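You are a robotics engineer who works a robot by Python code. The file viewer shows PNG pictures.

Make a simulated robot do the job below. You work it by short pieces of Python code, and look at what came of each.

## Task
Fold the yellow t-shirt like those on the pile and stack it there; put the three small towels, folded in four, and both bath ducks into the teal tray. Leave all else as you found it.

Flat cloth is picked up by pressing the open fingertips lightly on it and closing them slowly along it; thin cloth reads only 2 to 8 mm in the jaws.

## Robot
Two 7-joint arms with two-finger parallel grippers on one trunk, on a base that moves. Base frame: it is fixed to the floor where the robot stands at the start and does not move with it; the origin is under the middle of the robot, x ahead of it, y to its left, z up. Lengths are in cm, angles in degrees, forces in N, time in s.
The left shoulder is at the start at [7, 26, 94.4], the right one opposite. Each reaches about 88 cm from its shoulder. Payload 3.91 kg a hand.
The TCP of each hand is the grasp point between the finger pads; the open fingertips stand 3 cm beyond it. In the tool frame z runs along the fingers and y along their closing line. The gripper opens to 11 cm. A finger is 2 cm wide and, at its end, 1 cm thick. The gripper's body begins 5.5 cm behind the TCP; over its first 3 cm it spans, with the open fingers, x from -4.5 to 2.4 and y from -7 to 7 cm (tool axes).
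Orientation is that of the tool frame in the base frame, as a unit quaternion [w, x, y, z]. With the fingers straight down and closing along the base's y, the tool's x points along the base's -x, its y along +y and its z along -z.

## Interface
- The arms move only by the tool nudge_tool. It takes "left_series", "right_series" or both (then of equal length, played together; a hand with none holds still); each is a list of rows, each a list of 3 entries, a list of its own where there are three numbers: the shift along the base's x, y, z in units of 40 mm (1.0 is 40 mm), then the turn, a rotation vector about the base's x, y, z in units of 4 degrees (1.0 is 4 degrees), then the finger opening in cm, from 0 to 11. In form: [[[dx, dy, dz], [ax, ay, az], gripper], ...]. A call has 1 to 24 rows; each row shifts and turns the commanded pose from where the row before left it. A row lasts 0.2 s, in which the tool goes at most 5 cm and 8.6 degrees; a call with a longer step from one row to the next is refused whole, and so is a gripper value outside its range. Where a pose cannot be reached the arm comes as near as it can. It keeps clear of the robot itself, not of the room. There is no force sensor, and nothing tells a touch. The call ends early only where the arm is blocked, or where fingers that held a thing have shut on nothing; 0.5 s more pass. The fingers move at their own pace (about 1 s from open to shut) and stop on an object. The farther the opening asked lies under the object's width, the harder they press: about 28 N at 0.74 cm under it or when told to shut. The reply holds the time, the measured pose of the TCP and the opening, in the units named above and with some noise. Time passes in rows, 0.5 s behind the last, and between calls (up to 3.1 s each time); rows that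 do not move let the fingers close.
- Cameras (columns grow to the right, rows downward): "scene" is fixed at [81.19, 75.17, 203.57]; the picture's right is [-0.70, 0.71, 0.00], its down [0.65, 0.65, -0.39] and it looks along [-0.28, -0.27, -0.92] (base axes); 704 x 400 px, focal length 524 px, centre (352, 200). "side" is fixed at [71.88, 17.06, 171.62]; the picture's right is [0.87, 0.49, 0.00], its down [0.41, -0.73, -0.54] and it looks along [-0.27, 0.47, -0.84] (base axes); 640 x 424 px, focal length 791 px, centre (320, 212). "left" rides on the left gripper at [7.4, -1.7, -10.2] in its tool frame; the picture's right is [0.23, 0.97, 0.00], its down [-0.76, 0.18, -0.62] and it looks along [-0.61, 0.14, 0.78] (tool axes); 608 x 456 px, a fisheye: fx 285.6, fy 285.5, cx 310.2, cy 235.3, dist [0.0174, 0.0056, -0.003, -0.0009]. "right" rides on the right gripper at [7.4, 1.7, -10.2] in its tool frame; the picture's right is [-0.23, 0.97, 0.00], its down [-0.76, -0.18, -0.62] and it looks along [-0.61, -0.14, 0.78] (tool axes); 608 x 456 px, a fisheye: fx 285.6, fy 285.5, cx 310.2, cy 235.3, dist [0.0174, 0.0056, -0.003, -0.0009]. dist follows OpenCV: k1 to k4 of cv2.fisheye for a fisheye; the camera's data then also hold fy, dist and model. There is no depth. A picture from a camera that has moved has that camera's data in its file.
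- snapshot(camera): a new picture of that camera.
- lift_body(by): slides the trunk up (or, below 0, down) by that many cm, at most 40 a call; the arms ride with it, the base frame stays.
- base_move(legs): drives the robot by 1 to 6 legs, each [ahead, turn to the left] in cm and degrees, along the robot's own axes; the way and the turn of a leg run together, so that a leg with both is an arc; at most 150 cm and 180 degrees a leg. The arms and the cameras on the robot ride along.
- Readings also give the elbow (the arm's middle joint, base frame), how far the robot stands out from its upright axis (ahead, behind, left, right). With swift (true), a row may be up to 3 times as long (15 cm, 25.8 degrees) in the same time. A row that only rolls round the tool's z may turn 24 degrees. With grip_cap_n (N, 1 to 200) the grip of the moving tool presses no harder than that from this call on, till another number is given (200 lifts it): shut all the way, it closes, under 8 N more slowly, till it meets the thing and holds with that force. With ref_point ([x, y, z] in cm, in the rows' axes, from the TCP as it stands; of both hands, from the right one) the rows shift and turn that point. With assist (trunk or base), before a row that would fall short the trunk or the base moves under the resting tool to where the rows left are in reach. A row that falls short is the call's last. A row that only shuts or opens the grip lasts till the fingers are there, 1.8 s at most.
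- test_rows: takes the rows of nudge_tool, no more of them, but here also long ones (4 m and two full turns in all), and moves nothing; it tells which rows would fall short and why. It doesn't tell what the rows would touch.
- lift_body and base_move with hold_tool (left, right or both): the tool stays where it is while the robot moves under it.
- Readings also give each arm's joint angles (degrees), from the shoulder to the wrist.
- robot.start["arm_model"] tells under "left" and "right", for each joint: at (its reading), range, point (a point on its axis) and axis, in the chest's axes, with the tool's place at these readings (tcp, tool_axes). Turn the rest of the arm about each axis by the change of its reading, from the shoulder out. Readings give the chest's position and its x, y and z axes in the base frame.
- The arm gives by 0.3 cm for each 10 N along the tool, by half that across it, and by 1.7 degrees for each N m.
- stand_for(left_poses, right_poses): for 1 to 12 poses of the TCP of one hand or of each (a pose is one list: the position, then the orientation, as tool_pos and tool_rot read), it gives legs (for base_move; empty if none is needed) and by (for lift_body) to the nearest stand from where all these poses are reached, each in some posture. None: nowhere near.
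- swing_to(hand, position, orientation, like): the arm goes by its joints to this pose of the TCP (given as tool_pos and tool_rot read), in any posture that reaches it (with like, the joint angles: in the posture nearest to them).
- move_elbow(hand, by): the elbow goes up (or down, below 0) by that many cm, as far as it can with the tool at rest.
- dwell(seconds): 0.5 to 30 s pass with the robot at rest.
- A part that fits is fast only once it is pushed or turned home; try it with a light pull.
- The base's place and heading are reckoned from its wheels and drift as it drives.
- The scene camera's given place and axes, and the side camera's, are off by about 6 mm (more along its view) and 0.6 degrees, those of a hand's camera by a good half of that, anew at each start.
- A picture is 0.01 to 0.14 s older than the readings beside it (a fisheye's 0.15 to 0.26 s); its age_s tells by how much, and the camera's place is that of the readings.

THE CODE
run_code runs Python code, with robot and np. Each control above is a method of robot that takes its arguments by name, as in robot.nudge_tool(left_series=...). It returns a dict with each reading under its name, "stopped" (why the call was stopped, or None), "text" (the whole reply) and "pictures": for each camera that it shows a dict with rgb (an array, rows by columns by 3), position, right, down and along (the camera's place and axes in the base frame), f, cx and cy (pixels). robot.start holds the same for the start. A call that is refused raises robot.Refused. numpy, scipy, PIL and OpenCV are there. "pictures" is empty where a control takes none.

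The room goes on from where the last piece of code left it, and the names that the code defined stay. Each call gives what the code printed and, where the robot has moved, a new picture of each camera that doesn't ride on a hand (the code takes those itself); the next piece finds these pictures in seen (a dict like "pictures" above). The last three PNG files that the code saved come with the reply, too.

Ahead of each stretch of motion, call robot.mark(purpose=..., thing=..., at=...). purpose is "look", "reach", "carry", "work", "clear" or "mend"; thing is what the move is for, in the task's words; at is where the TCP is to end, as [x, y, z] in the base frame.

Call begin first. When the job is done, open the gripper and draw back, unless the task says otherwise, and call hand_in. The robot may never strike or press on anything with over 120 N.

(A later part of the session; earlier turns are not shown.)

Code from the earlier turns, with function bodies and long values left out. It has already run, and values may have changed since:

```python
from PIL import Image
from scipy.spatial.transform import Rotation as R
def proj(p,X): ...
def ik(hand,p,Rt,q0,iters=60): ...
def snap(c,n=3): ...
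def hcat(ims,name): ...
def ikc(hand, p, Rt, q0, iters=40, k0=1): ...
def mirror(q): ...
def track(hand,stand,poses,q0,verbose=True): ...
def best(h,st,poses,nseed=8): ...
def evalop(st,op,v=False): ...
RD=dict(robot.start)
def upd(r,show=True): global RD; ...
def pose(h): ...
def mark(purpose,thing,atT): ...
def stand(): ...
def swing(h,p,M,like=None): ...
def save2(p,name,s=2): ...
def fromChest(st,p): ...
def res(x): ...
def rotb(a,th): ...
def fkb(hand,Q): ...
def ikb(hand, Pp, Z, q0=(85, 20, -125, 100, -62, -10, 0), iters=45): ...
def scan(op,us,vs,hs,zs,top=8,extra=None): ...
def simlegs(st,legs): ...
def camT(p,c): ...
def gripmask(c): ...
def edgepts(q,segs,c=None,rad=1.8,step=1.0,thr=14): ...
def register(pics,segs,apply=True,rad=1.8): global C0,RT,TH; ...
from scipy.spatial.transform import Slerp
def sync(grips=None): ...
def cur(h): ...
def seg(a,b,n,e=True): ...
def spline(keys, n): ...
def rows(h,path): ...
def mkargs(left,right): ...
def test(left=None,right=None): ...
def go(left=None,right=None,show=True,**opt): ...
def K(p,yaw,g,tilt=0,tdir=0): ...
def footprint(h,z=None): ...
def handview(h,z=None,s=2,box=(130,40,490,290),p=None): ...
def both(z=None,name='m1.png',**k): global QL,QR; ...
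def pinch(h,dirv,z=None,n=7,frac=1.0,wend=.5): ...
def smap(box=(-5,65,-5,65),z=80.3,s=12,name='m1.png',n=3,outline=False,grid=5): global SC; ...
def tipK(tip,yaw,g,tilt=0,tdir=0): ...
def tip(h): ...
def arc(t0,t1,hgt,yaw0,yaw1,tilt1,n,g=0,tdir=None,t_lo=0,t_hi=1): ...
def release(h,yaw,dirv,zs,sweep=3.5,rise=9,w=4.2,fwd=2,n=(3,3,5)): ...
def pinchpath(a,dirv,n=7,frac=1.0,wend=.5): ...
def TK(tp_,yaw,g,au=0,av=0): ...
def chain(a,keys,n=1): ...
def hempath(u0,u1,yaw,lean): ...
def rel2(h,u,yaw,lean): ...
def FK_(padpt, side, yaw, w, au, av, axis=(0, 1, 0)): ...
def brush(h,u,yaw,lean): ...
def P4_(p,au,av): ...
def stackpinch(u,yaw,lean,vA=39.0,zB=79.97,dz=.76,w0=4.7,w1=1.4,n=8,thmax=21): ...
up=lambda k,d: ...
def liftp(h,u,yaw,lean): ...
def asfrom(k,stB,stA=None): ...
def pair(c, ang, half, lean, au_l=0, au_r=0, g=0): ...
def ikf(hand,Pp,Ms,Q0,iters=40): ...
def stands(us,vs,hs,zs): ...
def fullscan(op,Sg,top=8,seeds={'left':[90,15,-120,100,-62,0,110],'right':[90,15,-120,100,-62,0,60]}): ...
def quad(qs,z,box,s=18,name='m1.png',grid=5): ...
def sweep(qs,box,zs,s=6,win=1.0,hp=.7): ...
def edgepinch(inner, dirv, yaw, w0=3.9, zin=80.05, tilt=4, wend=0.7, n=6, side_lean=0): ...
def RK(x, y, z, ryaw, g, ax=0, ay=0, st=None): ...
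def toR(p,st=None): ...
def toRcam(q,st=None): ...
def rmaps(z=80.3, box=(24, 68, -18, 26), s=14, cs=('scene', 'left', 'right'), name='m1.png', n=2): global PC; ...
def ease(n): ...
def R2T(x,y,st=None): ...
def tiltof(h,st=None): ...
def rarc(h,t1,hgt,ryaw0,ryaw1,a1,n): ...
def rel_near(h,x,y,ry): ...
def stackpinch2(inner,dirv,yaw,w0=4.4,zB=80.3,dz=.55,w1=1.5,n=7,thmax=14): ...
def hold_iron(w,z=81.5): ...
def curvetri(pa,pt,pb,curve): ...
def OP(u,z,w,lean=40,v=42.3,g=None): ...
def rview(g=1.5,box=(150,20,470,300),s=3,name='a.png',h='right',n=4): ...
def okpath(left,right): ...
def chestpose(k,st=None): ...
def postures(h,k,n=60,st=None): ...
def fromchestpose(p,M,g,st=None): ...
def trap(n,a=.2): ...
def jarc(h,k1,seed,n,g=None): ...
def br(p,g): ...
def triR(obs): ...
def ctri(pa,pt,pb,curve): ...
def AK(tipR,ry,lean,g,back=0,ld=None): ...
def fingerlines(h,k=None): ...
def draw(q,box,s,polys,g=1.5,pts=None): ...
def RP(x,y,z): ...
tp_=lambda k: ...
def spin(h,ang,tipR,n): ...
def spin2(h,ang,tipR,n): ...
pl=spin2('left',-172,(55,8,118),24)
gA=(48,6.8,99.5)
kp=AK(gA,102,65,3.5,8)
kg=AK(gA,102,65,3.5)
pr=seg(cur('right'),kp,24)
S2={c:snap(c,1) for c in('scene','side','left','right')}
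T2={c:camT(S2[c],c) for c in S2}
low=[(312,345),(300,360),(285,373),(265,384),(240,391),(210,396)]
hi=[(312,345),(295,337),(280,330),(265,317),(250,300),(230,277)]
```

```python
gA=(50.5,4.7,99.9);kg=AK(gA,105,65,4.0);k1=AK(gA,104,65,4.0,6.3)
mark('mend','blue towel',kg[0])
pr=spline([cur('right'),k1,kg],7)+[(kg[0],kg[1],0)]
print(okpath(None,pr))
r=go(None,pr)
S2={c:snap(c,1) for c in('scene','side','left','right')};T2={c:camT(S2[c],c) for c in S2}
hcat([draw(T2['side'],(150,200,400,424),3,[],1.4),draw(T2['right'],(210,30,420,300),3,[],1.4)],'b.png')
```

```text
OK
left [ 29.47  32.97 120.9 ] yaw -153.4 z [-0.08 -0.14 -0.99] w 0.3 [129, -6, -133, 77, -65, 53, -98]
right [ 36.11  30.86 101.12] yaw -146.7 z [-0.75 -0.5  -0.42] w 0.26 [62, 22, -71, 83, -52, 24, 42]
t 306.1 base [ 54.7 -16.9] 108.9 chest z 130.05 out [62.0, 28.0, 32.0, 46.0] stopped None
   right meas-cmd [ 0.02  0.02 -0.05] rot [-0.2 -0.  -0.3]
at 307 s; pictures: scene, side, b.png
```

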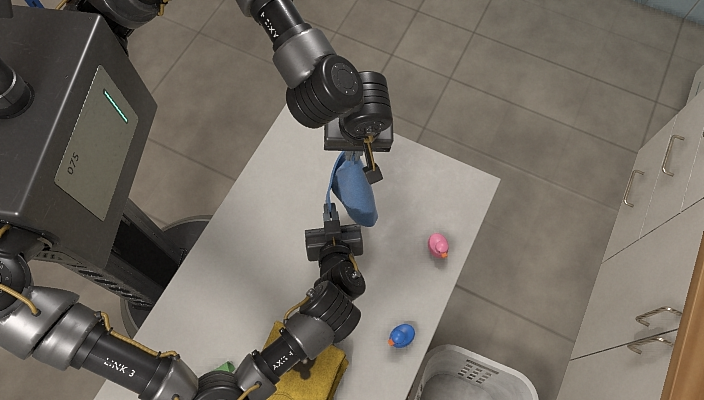

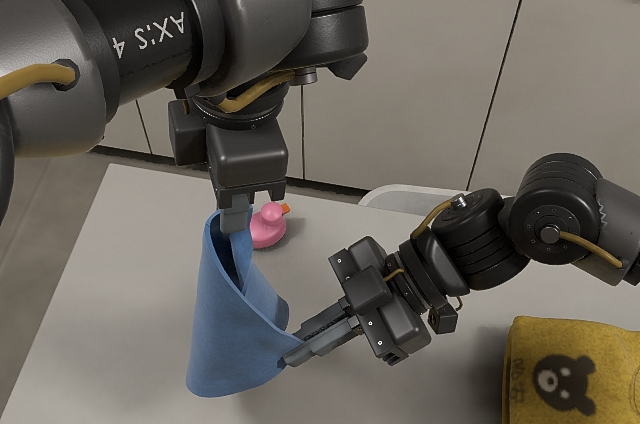

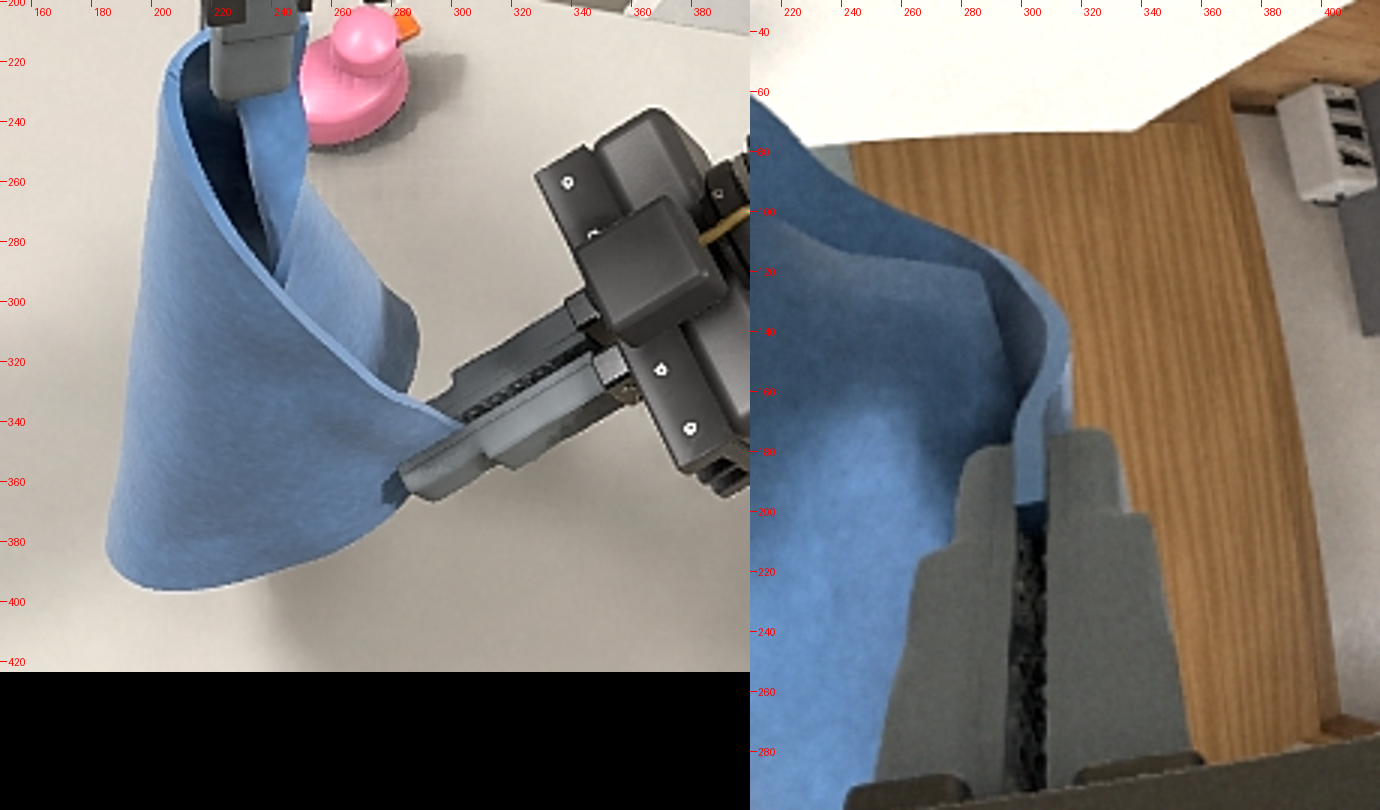

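```python
YL,YR=15.7,-6.7
cL=cur('left');cR=cur('right');n=24
def blend(k0,k1,ang,ts,tips):
    # turn by ang about the vertical, the rest of the rotation by slerp
    Rz=lambda a:R.from_euler('z',a,degrees=True).as_matrix()
    rv=R.from_matrix(Rz(-ang)@k1[1]@k0[1].T).as_rotvec();out=[]
    for t,p in zip(ts,tips):
        M=Rz(ang*t)@R.from_rotvec(rv*t).as_matrix()@k0[1];out.append((p-3*M[:,2],M,k0[2]+(k1[2]-k0[2])*t))
    return out
kL=RK(53,YL,108,-90,0,0,0);kR=RK(53,YR,108,90,0,0,0)
ts=trap(n,.12)
tl=[tp_(cL)+(tp_(kL)-tp_(cL))*np.array([t,t,t**1.8]) for t in ts]
tr=[tp_(cR)+(tp_(kR)-tp_(cR))*np.array([t,t,1-(1-t)**1.5]) for t in ts]
pl=blend(cL,kL,172,ts,tl);pr=blend(cR,kR,-15,ts,tr)
print([float(round(np.linalg.norm(tp_(a)-tp_(b)),1)) for a,b in zip(pl,pr)])
print([float(round(max(tp_(a)[2]-33,tp_(b)[2]-22.7),1)) for a,b in zip(pl,pr)])
r=test(pl,pr)
```

```text
code148:13: RuntimeWarning: invalid value encountered in scalar power
  tr=[tp_(cR)+(tp_(kR)-tp_(cR))*np.array([t,t,1-(1-t)**1.5]) for t in ts]
[18.8, 18.5, 18.2, 17.8, 17.4, 17.1, 16.8, 16.6, 16.4, 16.3, 16.3, 16.4, 16.6, 16.9, 17.2, 17.6, 18.2, 18.7, 19.4, 20.1, 20.9, 21.6, 22.1, nan]
[85.0, 85.0, 84.9, 84.7, 84.6, 84.3, 84.1, 83.8, 83.4, 83.0, 82.6, 82.4, 82.8, 83.2, 83.5, 83.9, 84.2, 84.5, 84.7, 84.9, 85.1, 85.2, 85.3, 75.0]
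left_series 24 max step 0.8 cm 8.0 deg
right_series 24 max step 0.8 cm 3.1 deg
Traceback (most recent call last):
  File "code148", line 17, in <module>
    r=test(pl,pr)
  File "code29", line 36, in test
    r=robot.test_rows(**kw);print(r['text'][:900]);return r
Refused: NaN is not a number from -37.5 to 37.5
at 307 s; pictures: none, as the robot has not moved
```

```python
def trap(n,a=.2):
    t=np.arange(1,n+1)/n;v=np.minimum(np.minimum((t-.5/n)/a,(1-t+.5/n)/a),1);v=.15+.85*v;return np.minimum(np.cumsum(v)/v.sum(),1)
ts=trap(n,.12)
tl=[tp_(cL)+(tp_(kL)-tp_(cL))*np.array([t,t,t**1.8]) for t in ts]
tr=[tp_(cR)+(tp_(kR)-tp_(cR))*np.array([t,t,1-(1-t)**1.5]) for t in ts]
pl=blend(cL,kL,172,ts,tl);pr=blend(cR,kR,-15,ts,tr)
o=okpath(pl,pr);print(o)
if o=='OK':
    mark('mend','blue towel',kR[0]);r=go(pl,pr)
    S2={c:snap(c,1) for c in('scene','side','left','right')};T2={c:camT(S2[c],c) for c in S2}
    hcat([Image.fromarray(S2['left']['rgb']),Image.fromarray(S2['right']['rgb'])],'b.png')
```

```text
OK
left [ 22.54  28.21 110.95] yaw 18.8 z [ 0.  0. -1.] w 0.3 [115, 19, -116, 100, -69, 20, 80]
right [ 43.84  35.37 111.02] yaw -161.3 z [ 0.  0. -1.] w 0.26 [111, 8, -109, 92, -73, 20, 84]
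t 311.9 base [ 54.7 -16.9] 108.9 chest z 129.91 out [59.0, 28.0, 43.0, 35.0] stopped None
   left meas-cmd [-0.08  0.09 -0.05] rot [ 0.1 -0.1 -0.2]
   right meas-cmd [ 0.03 -0.02  0.02] rot [ 0.1  0.  -0.3]
at 312 s; pictures: scene, side, b.png
```

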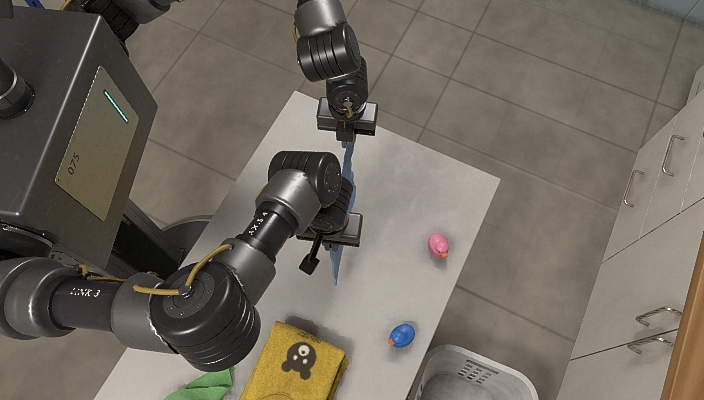

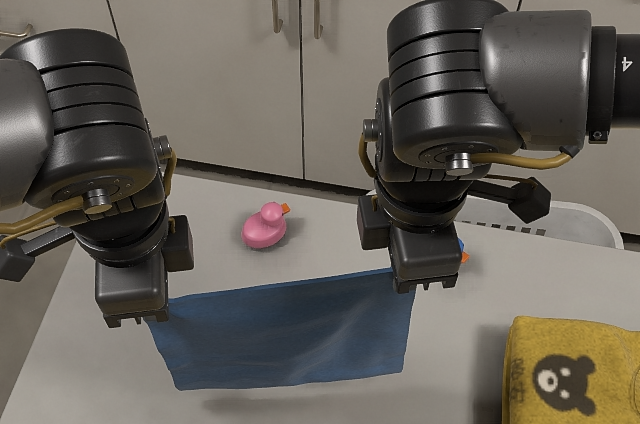

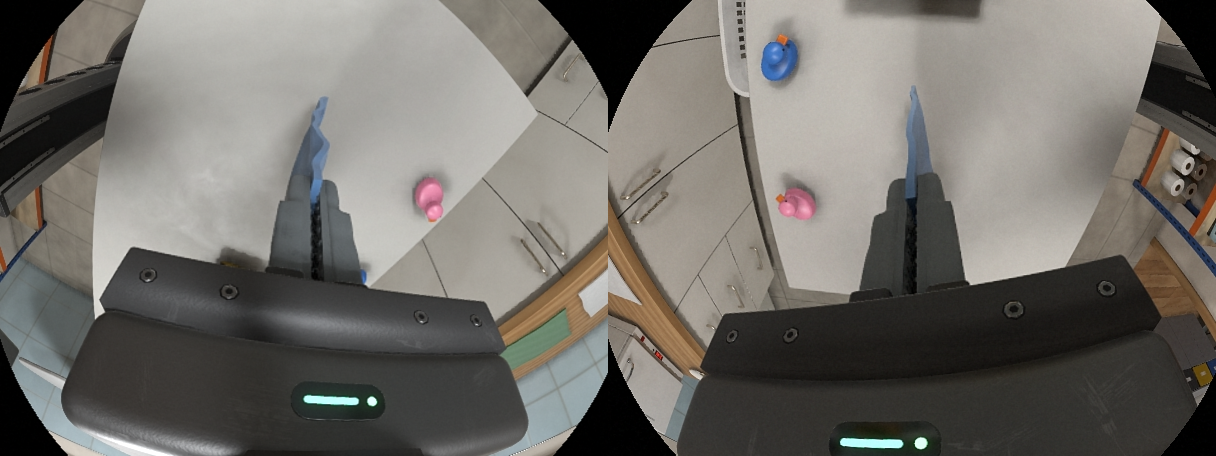

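```python
print(triR([(T2['side'],176,390),(T2['left'],324,97)]),triR([(T2['side'],402,373),(T2['right'],305,86)]))
def pairK(x,z,ax,g=0,dy=0,xr=None): return RK(x,YL+dy,z,-90,g,ax,0),RK(x if xr is None else xr,YR+dy,z,90,g,ax,0)
keys=[pairK(*a) for a in[(52,105,3),(49.5,102,6),(44,96,10),(37.5,90.3,10),(34.5,88.5,6)]]
pl=spline([cur('left')]+[k[0] for k in keys],14);pr=spline([cur('right')]+[k[1] for k in keys],14)
k2=[pairK(*a) for a in[(40,89,-8),(45,86,-24),(47.4,81.4,-35)]]
test(pl+spline([pl[-1]]+[k[0] for k in k2],10),pr+spline([pr[-1]]+[k[1] for k in k2],10))
```

```text
(array([54.5, 17. , 85. ]), [0.29, 0.29]) (array([53.2, -8.6, 85. ]), [0.35, 0.35])
left_series 24 max step 2.7 cm 5.6 deg
right_series 24 max step 2.7 cm 5.6 deg
right hand would fall short: row 24 (row 24: joint 3 at its end (1 is at the shoulder); short by 0.3 cm and 0.0 degrees; the last pose is in reach with the trunk moved by -5.0 cm; with assist the robot looks for a place from which the rows are in reach)
at 314 s; pictures: scene, side
```

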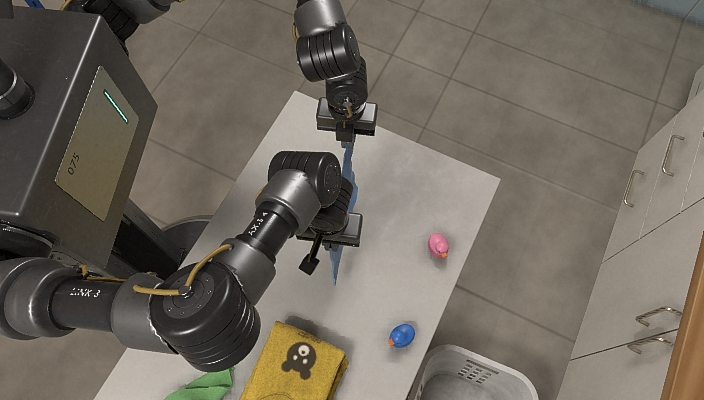

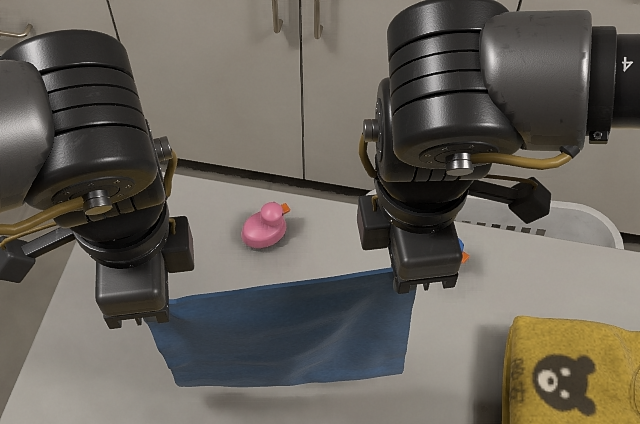

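```python
keys=[pairK(*a) for a in[(50.5,105.3,3),(46.8,101.8,6),(41,96,10),(34.5,90.3,10),(31.5,88.5,6)]]
pl=spline([cur('left')]+[k[0] for k in keys],14);pr=spline([cur('right')]+[k[1] for k in keys],14)
k2=[pairK(*a) for a in[(37,89,-8),(42,86,-24),(44.4,81.4,-35),(48,83,-25)]]
o=okpath(pl+spline([pl[-1]]+[k[0] for k in k2],10),pr+spline([pr[-1]]+[k[1] for k in k2],10));print(o)
if o=='OK':
    mark('work','blue towel',pr[-1][0]);r=go(pl+[pl[-1]],pr+[pr[-1]])
    rmaps(80.3,(24,60,-14,24),s=14)
```

```text
OK
left [29.64  7.5  91.5 ] yaw 18.6 z [-0.03  0.1  -0.99] w 0.3 [89, 10, -126, 139, -68, -32, 124]
right [50.88 14.73 91.55] yaw -160.9 z [-0.03  0.1  -0.99] w 0.26 [90, -4, -122, 130, -69, -24, 131]
t 317.2 base [ 54.7 -16.9] 108.9 chest z 129.91 out [52.0, 28.0, 38.0, 32.0] stopped None
   left meas-cmd [-0.05  0.01  0.02] rot [-0.2 -0.1 -0.3]
   right meas-cmd [ 0.   -0.03  0.07] rot [0.1 0.  0.1]
at 317 s; pictures: scene, side, m1.png
```

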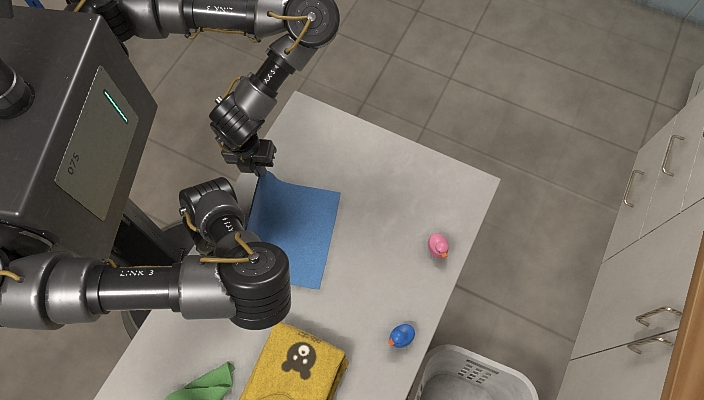

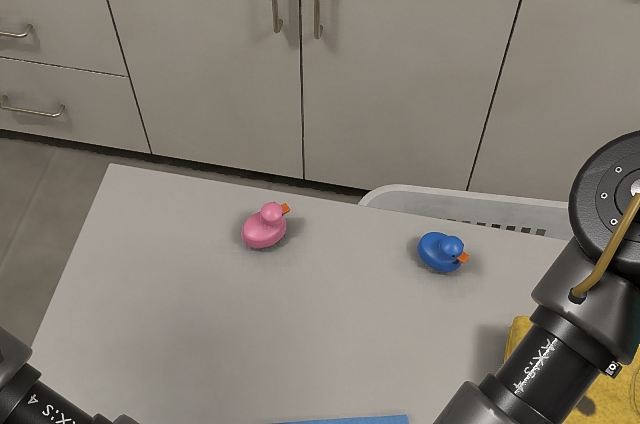

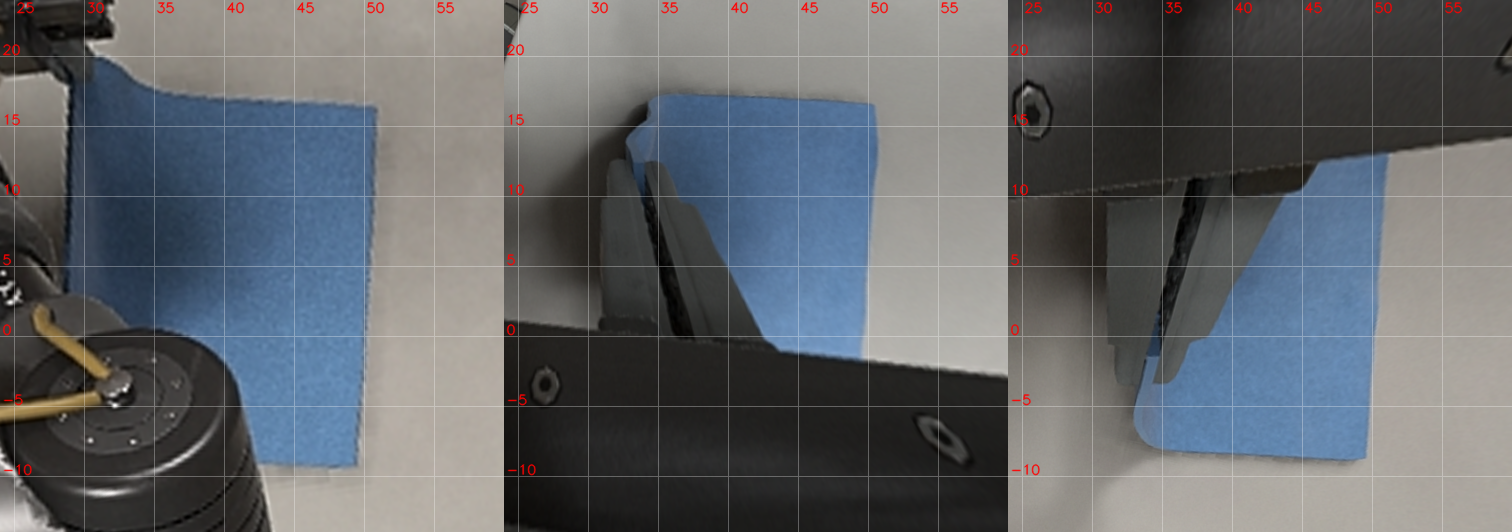

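```python
def foldkeys(xl,yl,xr,yr):
    out=[]
    for dx,z,ax,f in[(-10.5,89.0,-6,.3),(-4.2,86.6,-18,.7),(-.9,83.4,-25,.95),(0,81.4,-27,1)]:
        out.append((RK(xl+dx,YL+(yl-YL)*f,z,-92,0,ax,0),RK(xr+dx,YR+(yr-YR)*f,z,88,0,ax,0)))
    return out
xl,yl,xr,yr=48.1,15.2,47.2,-7.3
k2=foldkeys(xl,yl,xr,yr)
pl=spline([cur('left')]+[k[0] for k in k2],12);pr=spline([cur('right')]+[k[1] for k in k2],12)
def relkeys(x,y,ry): return [RK(x+.1,y,81.6,ry,1.4,-26,0),RK(x+.4,y,81.8,ry,2.4,-23,0),RK(x+1.4,y,82.0,ry,2.6,-18,0),RK(x+2.6,y,82.6,ry,2.6,-12,0),RK(x+3.2,y,84.2,ry,2.6,-7,0)]
o=okpath(pl+relkeys(xl,yl,-92),pr+relkeys(xr,yr,88));print(o)
if o=='OK':
    mark('work','blue towel',pr[-1][0]);r=go(pl+[pl[-1]],pr+[pr[-1]])
    rmaps(80.5,(30,60,-14,24),s=16)
```

```text
OK
left [24.19 25.02 84.08] yaw 17.2 z [ 0.15 -0.43 -0.89] w 0.3 [81, 4, -130, 59, -65, 35, 55]
right [45.8  31.4  84.07] yaw -163.0 z [ 0.15 -0.43 -0.89] w 0.26 [80, -6, -130, 54, -64, 38, 65]
t 320.1 base [ 54.7 -16.9] 108.9 chest z 129.95 out [64.0, 28.0, 34.0, 32.0] stopped None
   left meas-cmd [-0.04  0.08  0.01] rot [0.1 0.  0.1]
   right meas-cmd [-0.01  0.01 -0.  ] rot [ 0.2 -0.1 -0.1]
at 320 s; pictures: scene, side, m1.png
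```

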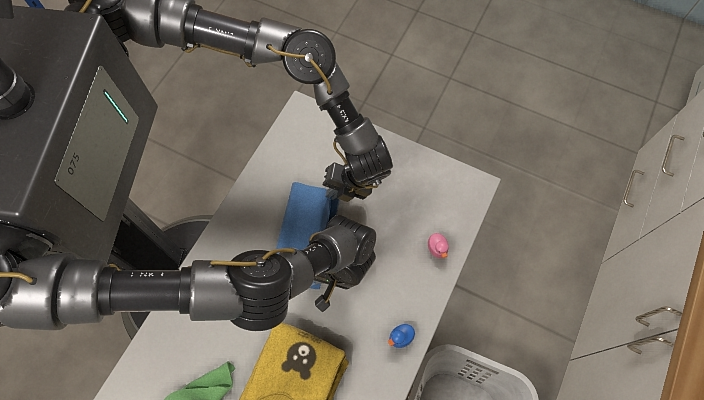

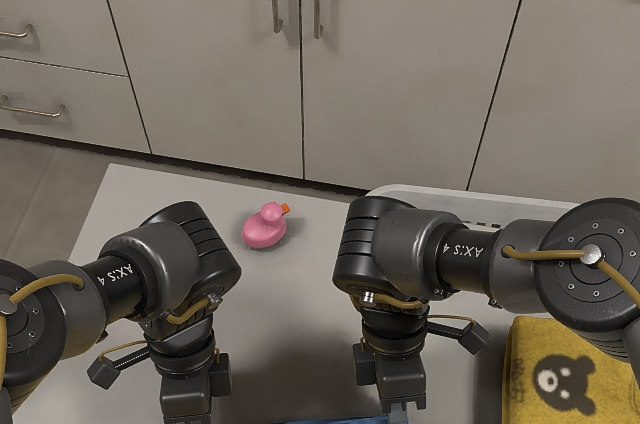

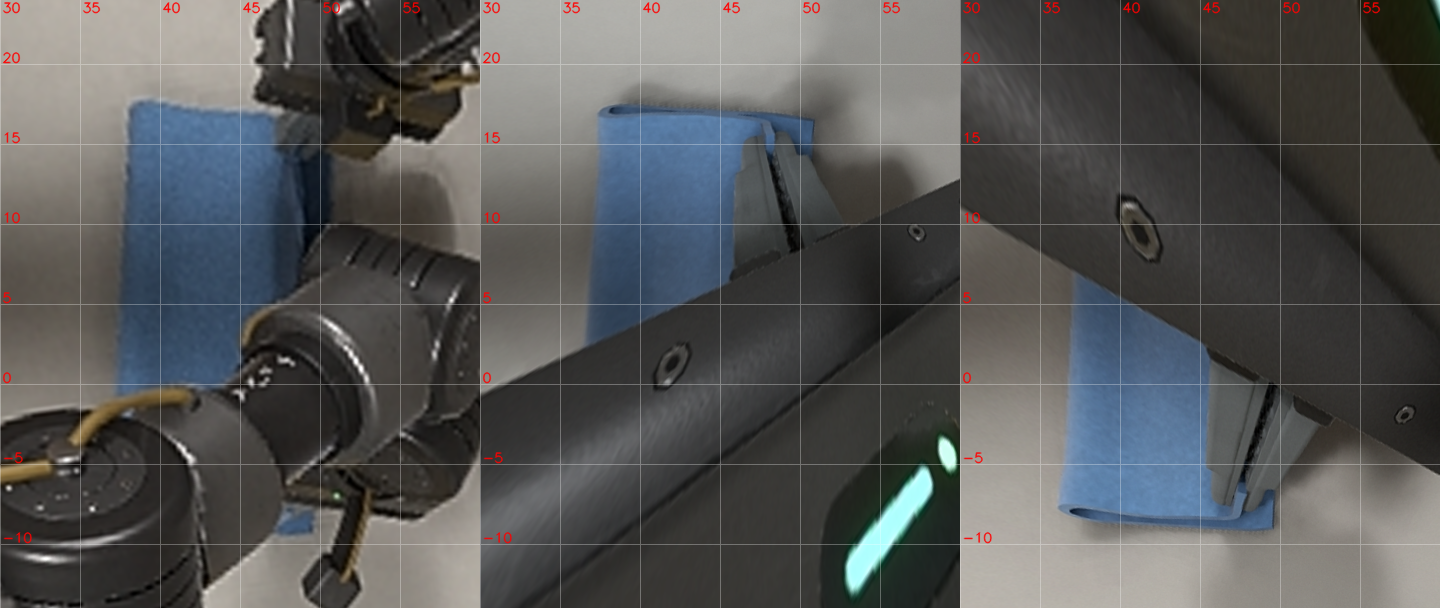

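```python
rl=relkeys(xl,yl,-92);rr=relkeys(xr,yr,88)
kLp=RK(45,25,97,-75,3.5,8,-28)
kRp=RK(43.4,3.9,86,178,4.2,0,0)
pl=rl+spline([rl[-1],RK(50,18.5,88.5,-88,3,-2,-5),kLp],14)
pr=rr+spline([rr[-1],RK(48.5,-4,87.5,120,3.2,-3,0),kRp],16)
o=okpath(pl,pr);print(o);test(pl,pr)
if o=='OK':
    mark('clear','blue towel',rr[-1][0]);r=go(pl,pr+[pr[-1]])
    rmaps(80.6,(30,60,-14,24),s=16)
```

```text
OK
left_series 21 max step 1.8 cm 6.0 deg
right_series 21 max step 1.7 cm 7.7 deg
every row is in reach
left [15.16 16.75 99.57] yaw 33.7 z [ 0.4   0.28 -0.87] w 3.5 [95, 60, -114, 122, -44, -1, 74]
right [36.88 22.83 89.  ] yaw -73.3 z [ 0.  0. -1.] w 4.29 [89, -11, -122, 89, -59, 0, 12]
t 325.1 base [ 54.7 -16.9] 108.9 chest z 129.85 out [53.0, 28.0, 65.0, 33.0] stopped None
   left meas-cmd [-0.06  0.05 -0.05] rot [-0.1  0.1 -0.1]
   right meas-cmd [-0.01 -0.03  0.  ] rot [ 0.2 -0.1 -0.3]
at 325 s; pictures: scene, side, m1.png
```

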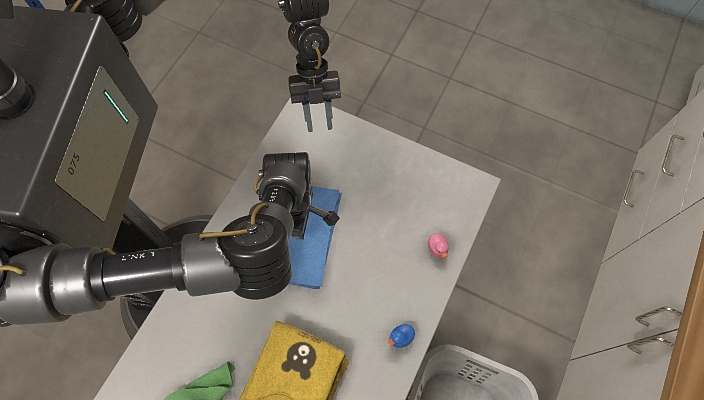

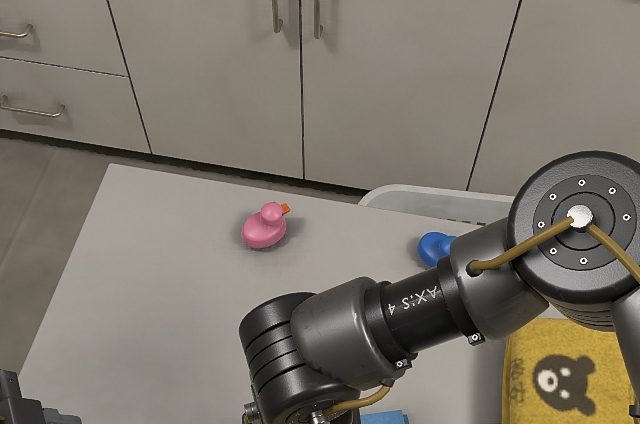

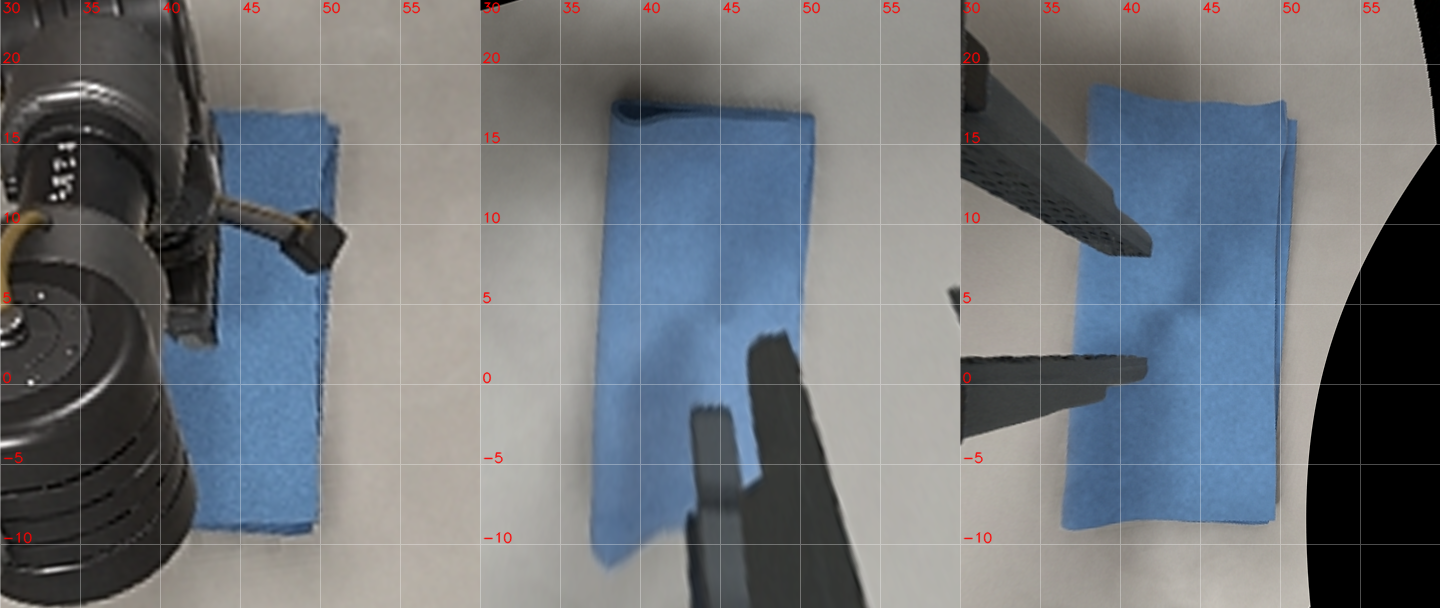

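```python
def midpinch(x,y,ry,z=80.2,w0=4.4):
    k0=RK(x,y,z,ry,w0);return k0,[RK(x,y,z,ry,w) for w in np.linspace(w0,.9,7)[1:]]+[RK(x,y,z,ry,0)]
k0,cl=midpinch(43.6,4.2,177.7)
mark('reach','blue towel',k0[0])
pa=spline([cur('right'),up(k0,1.5),k0],5)+[k0]+cl
r=go(None,pa)
PT=rview(1.4,(150,20,470,300),3)
```

```text
left [15.2  16.67 99.6 ] yaw 33.8 z [ 0.4   0.28 -0.87] w 3.5 [95, 60, -114, 122, -43, -1, 73]
right [36.39 22.89 83.66] yaw -73.3 z [-0. -0. -1.] w 0.89 [80, -11, -120, 79, -60, -5, 4]
t 329.2 base [ 54.7 -16.9] 108.9 chest z 130.12 out [54.0, 28.0, 65.0, 33.0] stopped None
   right meas-cmd [-0.15 -0.07  0.46] rot [-0.2  0.2  0.1]
at 329 s; pictures: scene, side, a.png
```

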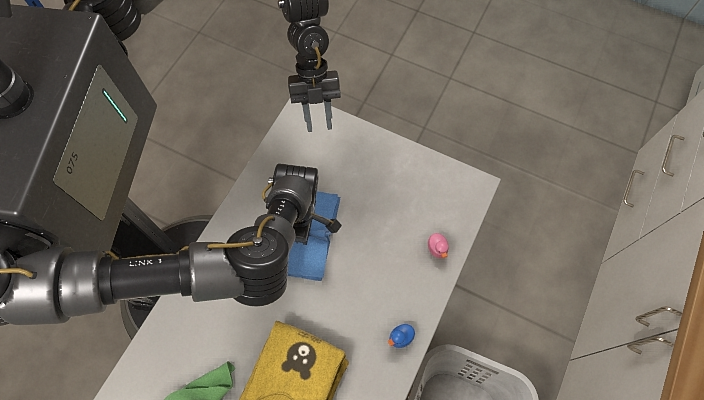

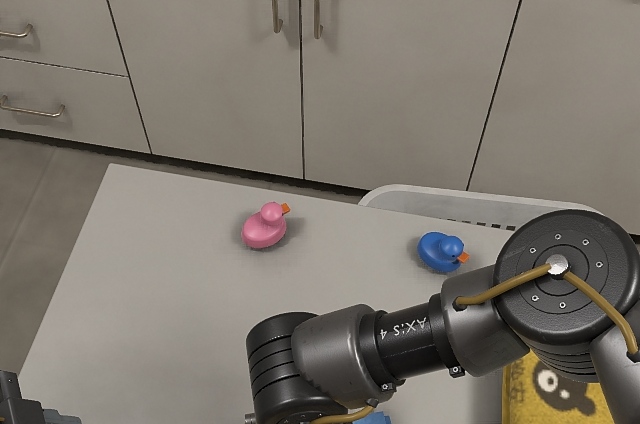

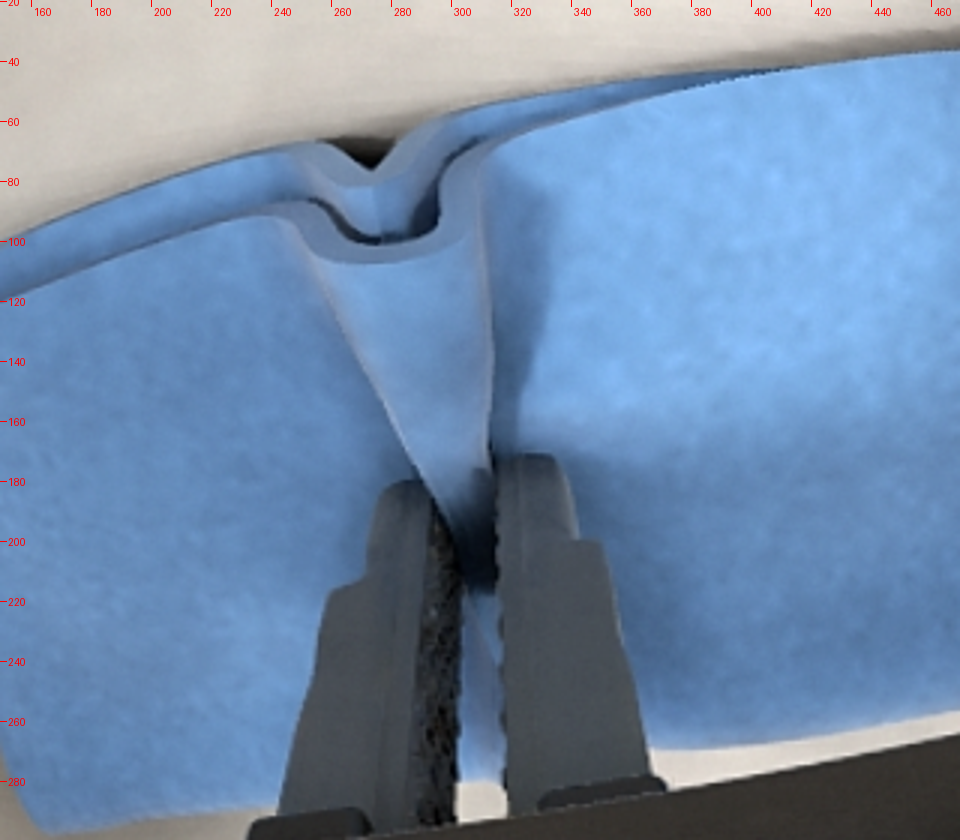

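```python
ks=[RK(43.6,4.0,86,177.7,0),RK(44.5,2,95,177,0,2,0),RK(47,-3,102,175,0,5,0)]
mark('carry','blue towel',ks[-1][0])
pa=spline([cur('right')]+ks,12);print(okpath(None,pa))
r=go(None,pa+[pa[-1]])
S2={c:snap(c,1) for c in('scene','side','left','right')};T2={c:camT(S2[c],c) for c in S2}
def around(q,P,hw,s,g=1.4,polys=[]):
    c=proj(q,P);return draw(q,(int(c[0]-hw),int(c[1]-hw),int(c[0]+hw),int(c[1]+hw)),s,polys,g)
P_=tip('right')-[0,0,5]
hcat([around(T2['scene'],P_,50,6),around(T2['left'],P_,75,4),around(T2['right'],P_,150,2)],'a.png')
```

```text
OK
left [15.18 16.74 99.57] yaw 33.7 z [ 0.4   0.28 -0.87] w 3.5 [95, 60, -114, 122, -44, -1, 74]
right [ 42.34  28.22 105.02] yaw -76.1 z [-0.03  0.08 -1.  ] w 0.86 [106, 3, -110, 106, -68, 6, 17]
t 332.1 base [ 54.7 -16.9] 108.9 chest z 130.05 out [56.0, 28.0, 65.0, 33.0] stopped None
   right meas-cmd [ 0.01 -0.05  0.03] rot [-0.4  0.2  0. ]
at 333 s; pictures: scene, side, a.png
```

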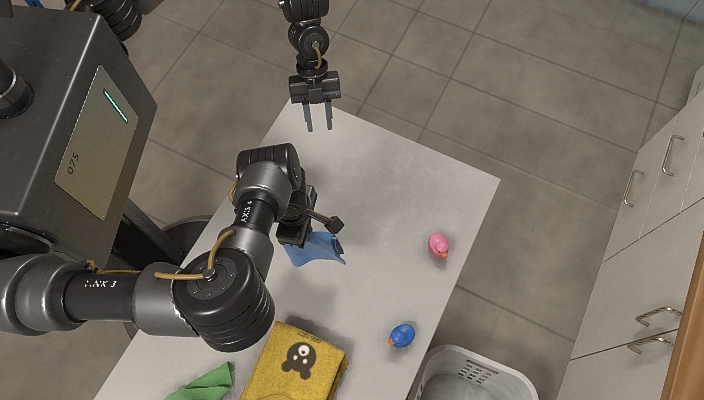

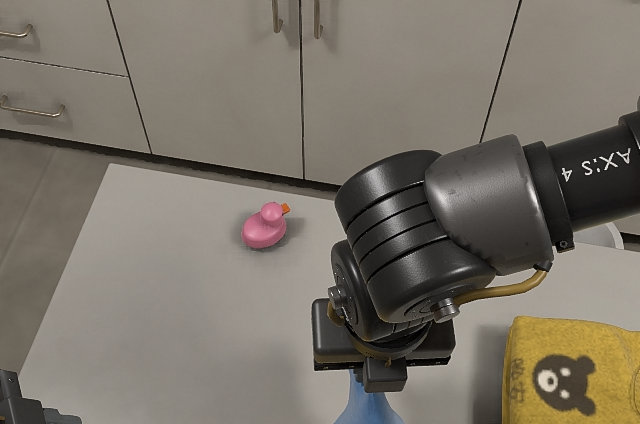

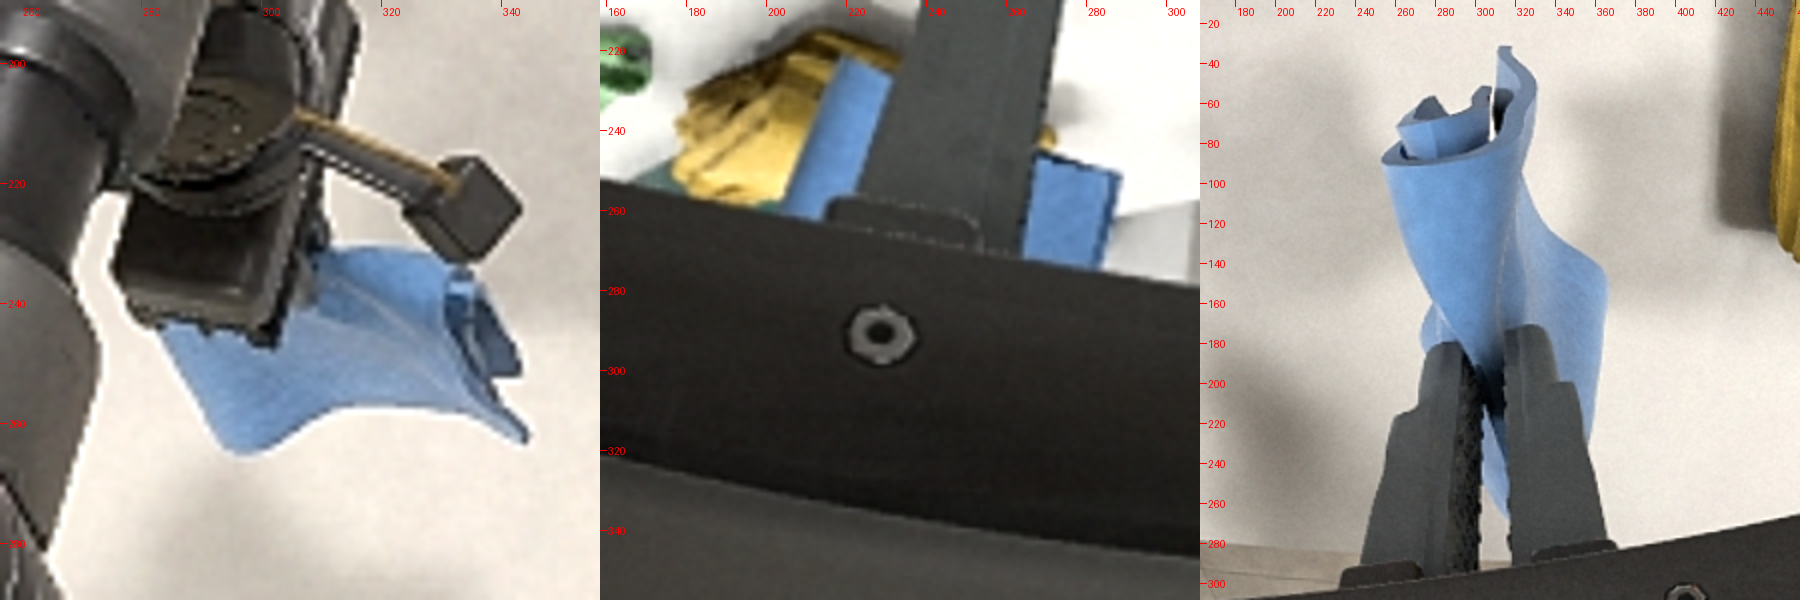

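```python
S2={c:snap(c,2) for c in('scene','side','left','right')};T2={c:camT(S2[c],c) for c in S2}
hcat([around(T2['scene'],P_,50,6),around(T2['left'],P_,75,4),draw(T2['right'],(230,10,400,230),3,[],1.4)],'a.png')
t=toR(tip('right'));print(t)
for nm,o in[('-y fold',[(T2['right'],365,145),(T2['scene'],296,265)]),('-y open',[(T2['right'],315,31),(T2['scene'],344,263)]),('+y fold',[(T2['right'],273,168),(T2['left'],219,221)]),('+y open',[(T2['right'],280,57),(T2['left'],289,251)]),('+y open in',[(T2['right'],305,52),(T2['scene'],343,251)])]:
    X,e=triR(o);print(nm,(X-t).round(1),e)
```

```text
[ 47.  -3. 102.]
-y fold [ -2.4  -3.9 -12. ] [0.21, 0.21]
-y open [ 8.3 -2.6 -9.2] [0.05, 0.05]
+y fold [ -3.2   4.7 -12.1] [1.29, 1.29]
+y open [  7.4   0.7 -11.6] [0.0, 0.0]
+y open in [ 7.3 -1.3 -5.5] [0.57, 0.57]
at 334 s; pictures: a.png
```

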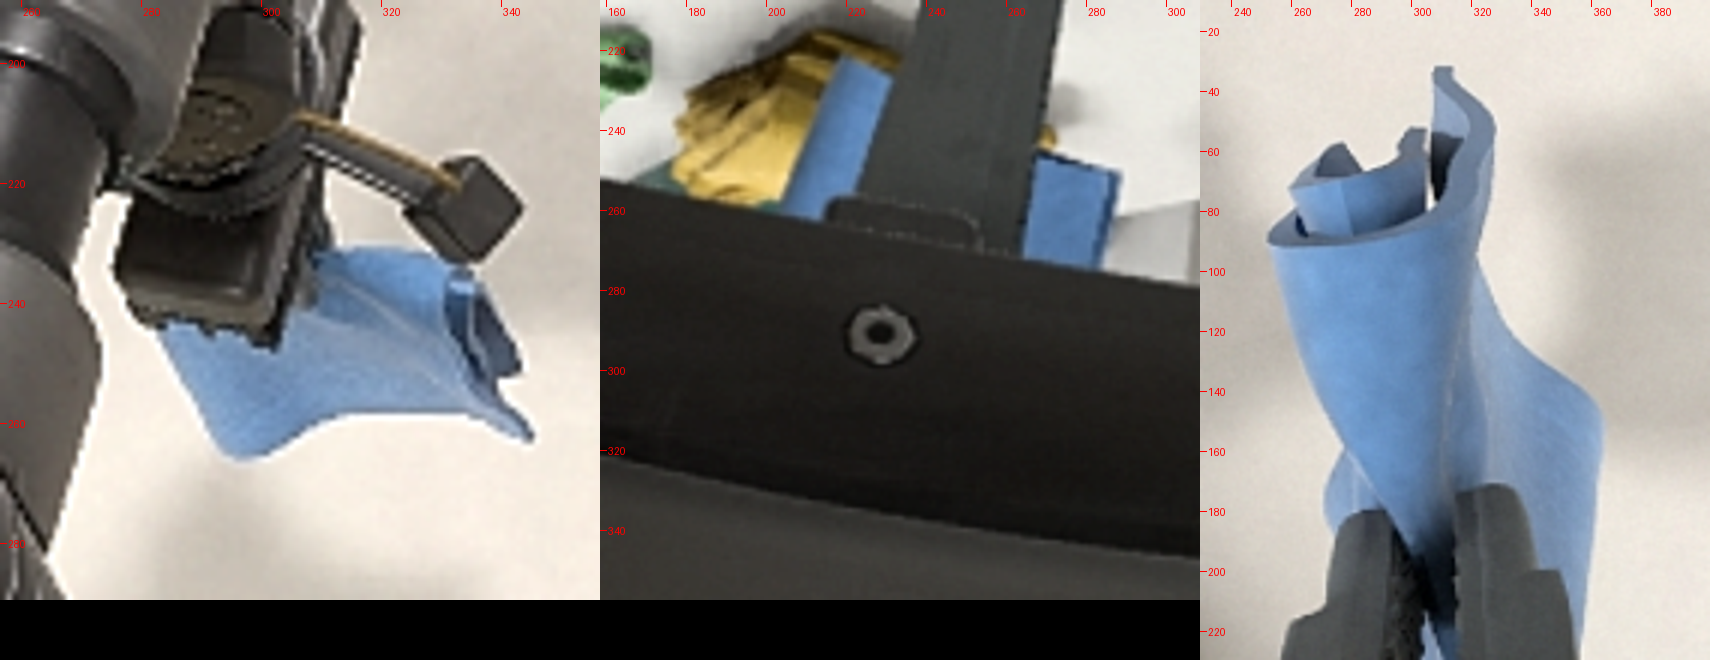

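```python
kC=TK((104.3,42,94.3),-90,0,18,-5)
ks=[RK(51,-18,104,172,0,12,0),RK(50,-40,104.5,167,0,16,-4),TK((99.5,43,103.5),-90,0,8,10),TK((103.4,42.2,99),-90,0,14,3),kC]
def spl(keys,n,a=.18):
    from scipy.interpolate import PchipInterpolator as PI
    Pp=np.array([k[0] for k in keys],float);Rs=R.from_matrix([k[1] for k in keys]);g=np.array([k[2] for k in keys],float)
    d=np.maximum(np.linalg.norm(np.diff(Pp,axis=0),axis=1),np.degrees((Rs[1:]*Rs[:-1].inv()).magnitude())*.58)+1e-3
    s=np.r_[0,np.cumsum(d)];s/=s[-1];ts=trap(n,a)
    return list(zip(PI(s,Pp)(ts),Slerp(s,Rs)(ts).as_matrix(),np.interp(ts,s,g)))
pa=spl([cur('right')]+ks,24,.25);test(None,pa)
lay=[TK((103.3,42,92.6),-90,0,20,-5),TK((100,42.3,91.0),-90,0,22,-4),TK((96.5,42.7,87.3),-90,0,18,-2),TK((93.8,43,82.4),-90,0,8,0)]
print(okpath(None,spl([cur('right')]+ks,14)+spl([kC]+lay,10)))
print([tuple(tp_(k).round(0)) for k in pa[12:]])
```

```text
right_series 24 max step 4.1 cm 4.7 deg
every row is in reach
OK
[(np.float64(78.0), np.float64(43.0), np.float64(104.0)), (np.float64(82.0), np.float64(43.0), np.float64(104.0)), (np.float64(86.0), np.float64(43.0), np.float64(104.0)), (np.float64(91.0), np.float64(43.0), np.float64(104.0)), (np.float64(94.0), np.float64(43.0), np.float64(104.0)), (np.float64(98.0), np.float64(43.0), np.float64(104.0)), (np.float64(101.0), np.float64(43.0), np.float64(103.0)), (np.float64(103.0), np.float64(42.0), np.float64(100.0)), (np.float64(104.0), np.float64(42.0), np.float64(98.0)), (np.float64(104.0), np.float64(42.0), np.float64(96.0)), (np.float64(104.0), np.float64(42.0), np.float64(95.0)), (np.float64(104.0), np.float64(42.0), np.float64(94.0))]
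at 334 s; pictures: scene, side
```

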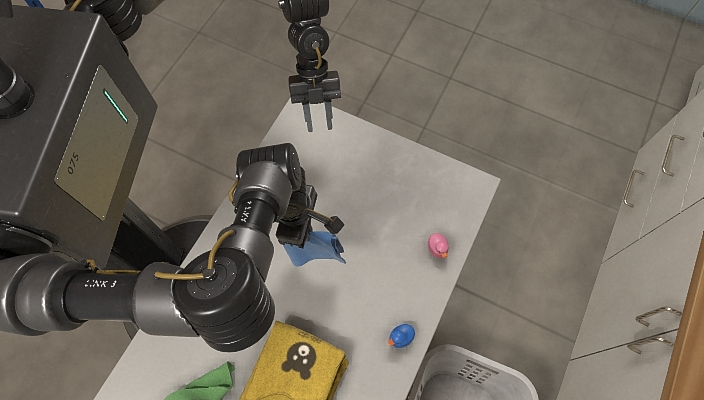

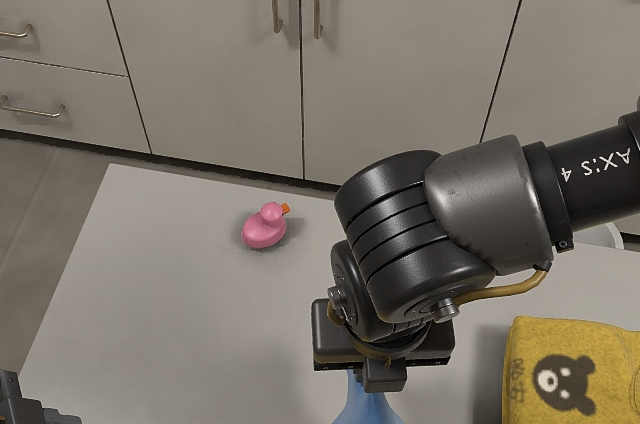

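```python
mark('carry','blue towel',kC[0])
r=go(None,pa)
for i in range(3): snap('right',1)
PU1=rview(1.4,(130,10,490,300),3,n=2)
```

```text
left [15.2  16.78 99.56] yaw 33.7 z [ 0.4   0.28 -0.87] w 3.5 [95, 60, -114, 122, -44, -1, 74]
right [103.33  42.24  97.07] yaw -90.9 z [ 0.31 -0.08 -0.95] w 0.82 [108, 66, -137, 84, -75, -2, -54]
t 339.6 base [ 54.7 -16.9] 108.9 chest z 129.99 out [51.0, 28.0, 65.0, 70.0] stopped None
   right meas-cmd [-0.04 -0.01 -0.07] rot [ 0.2  0.1 -0.1]
at 340 s; pictures: scene, side, a.png
```

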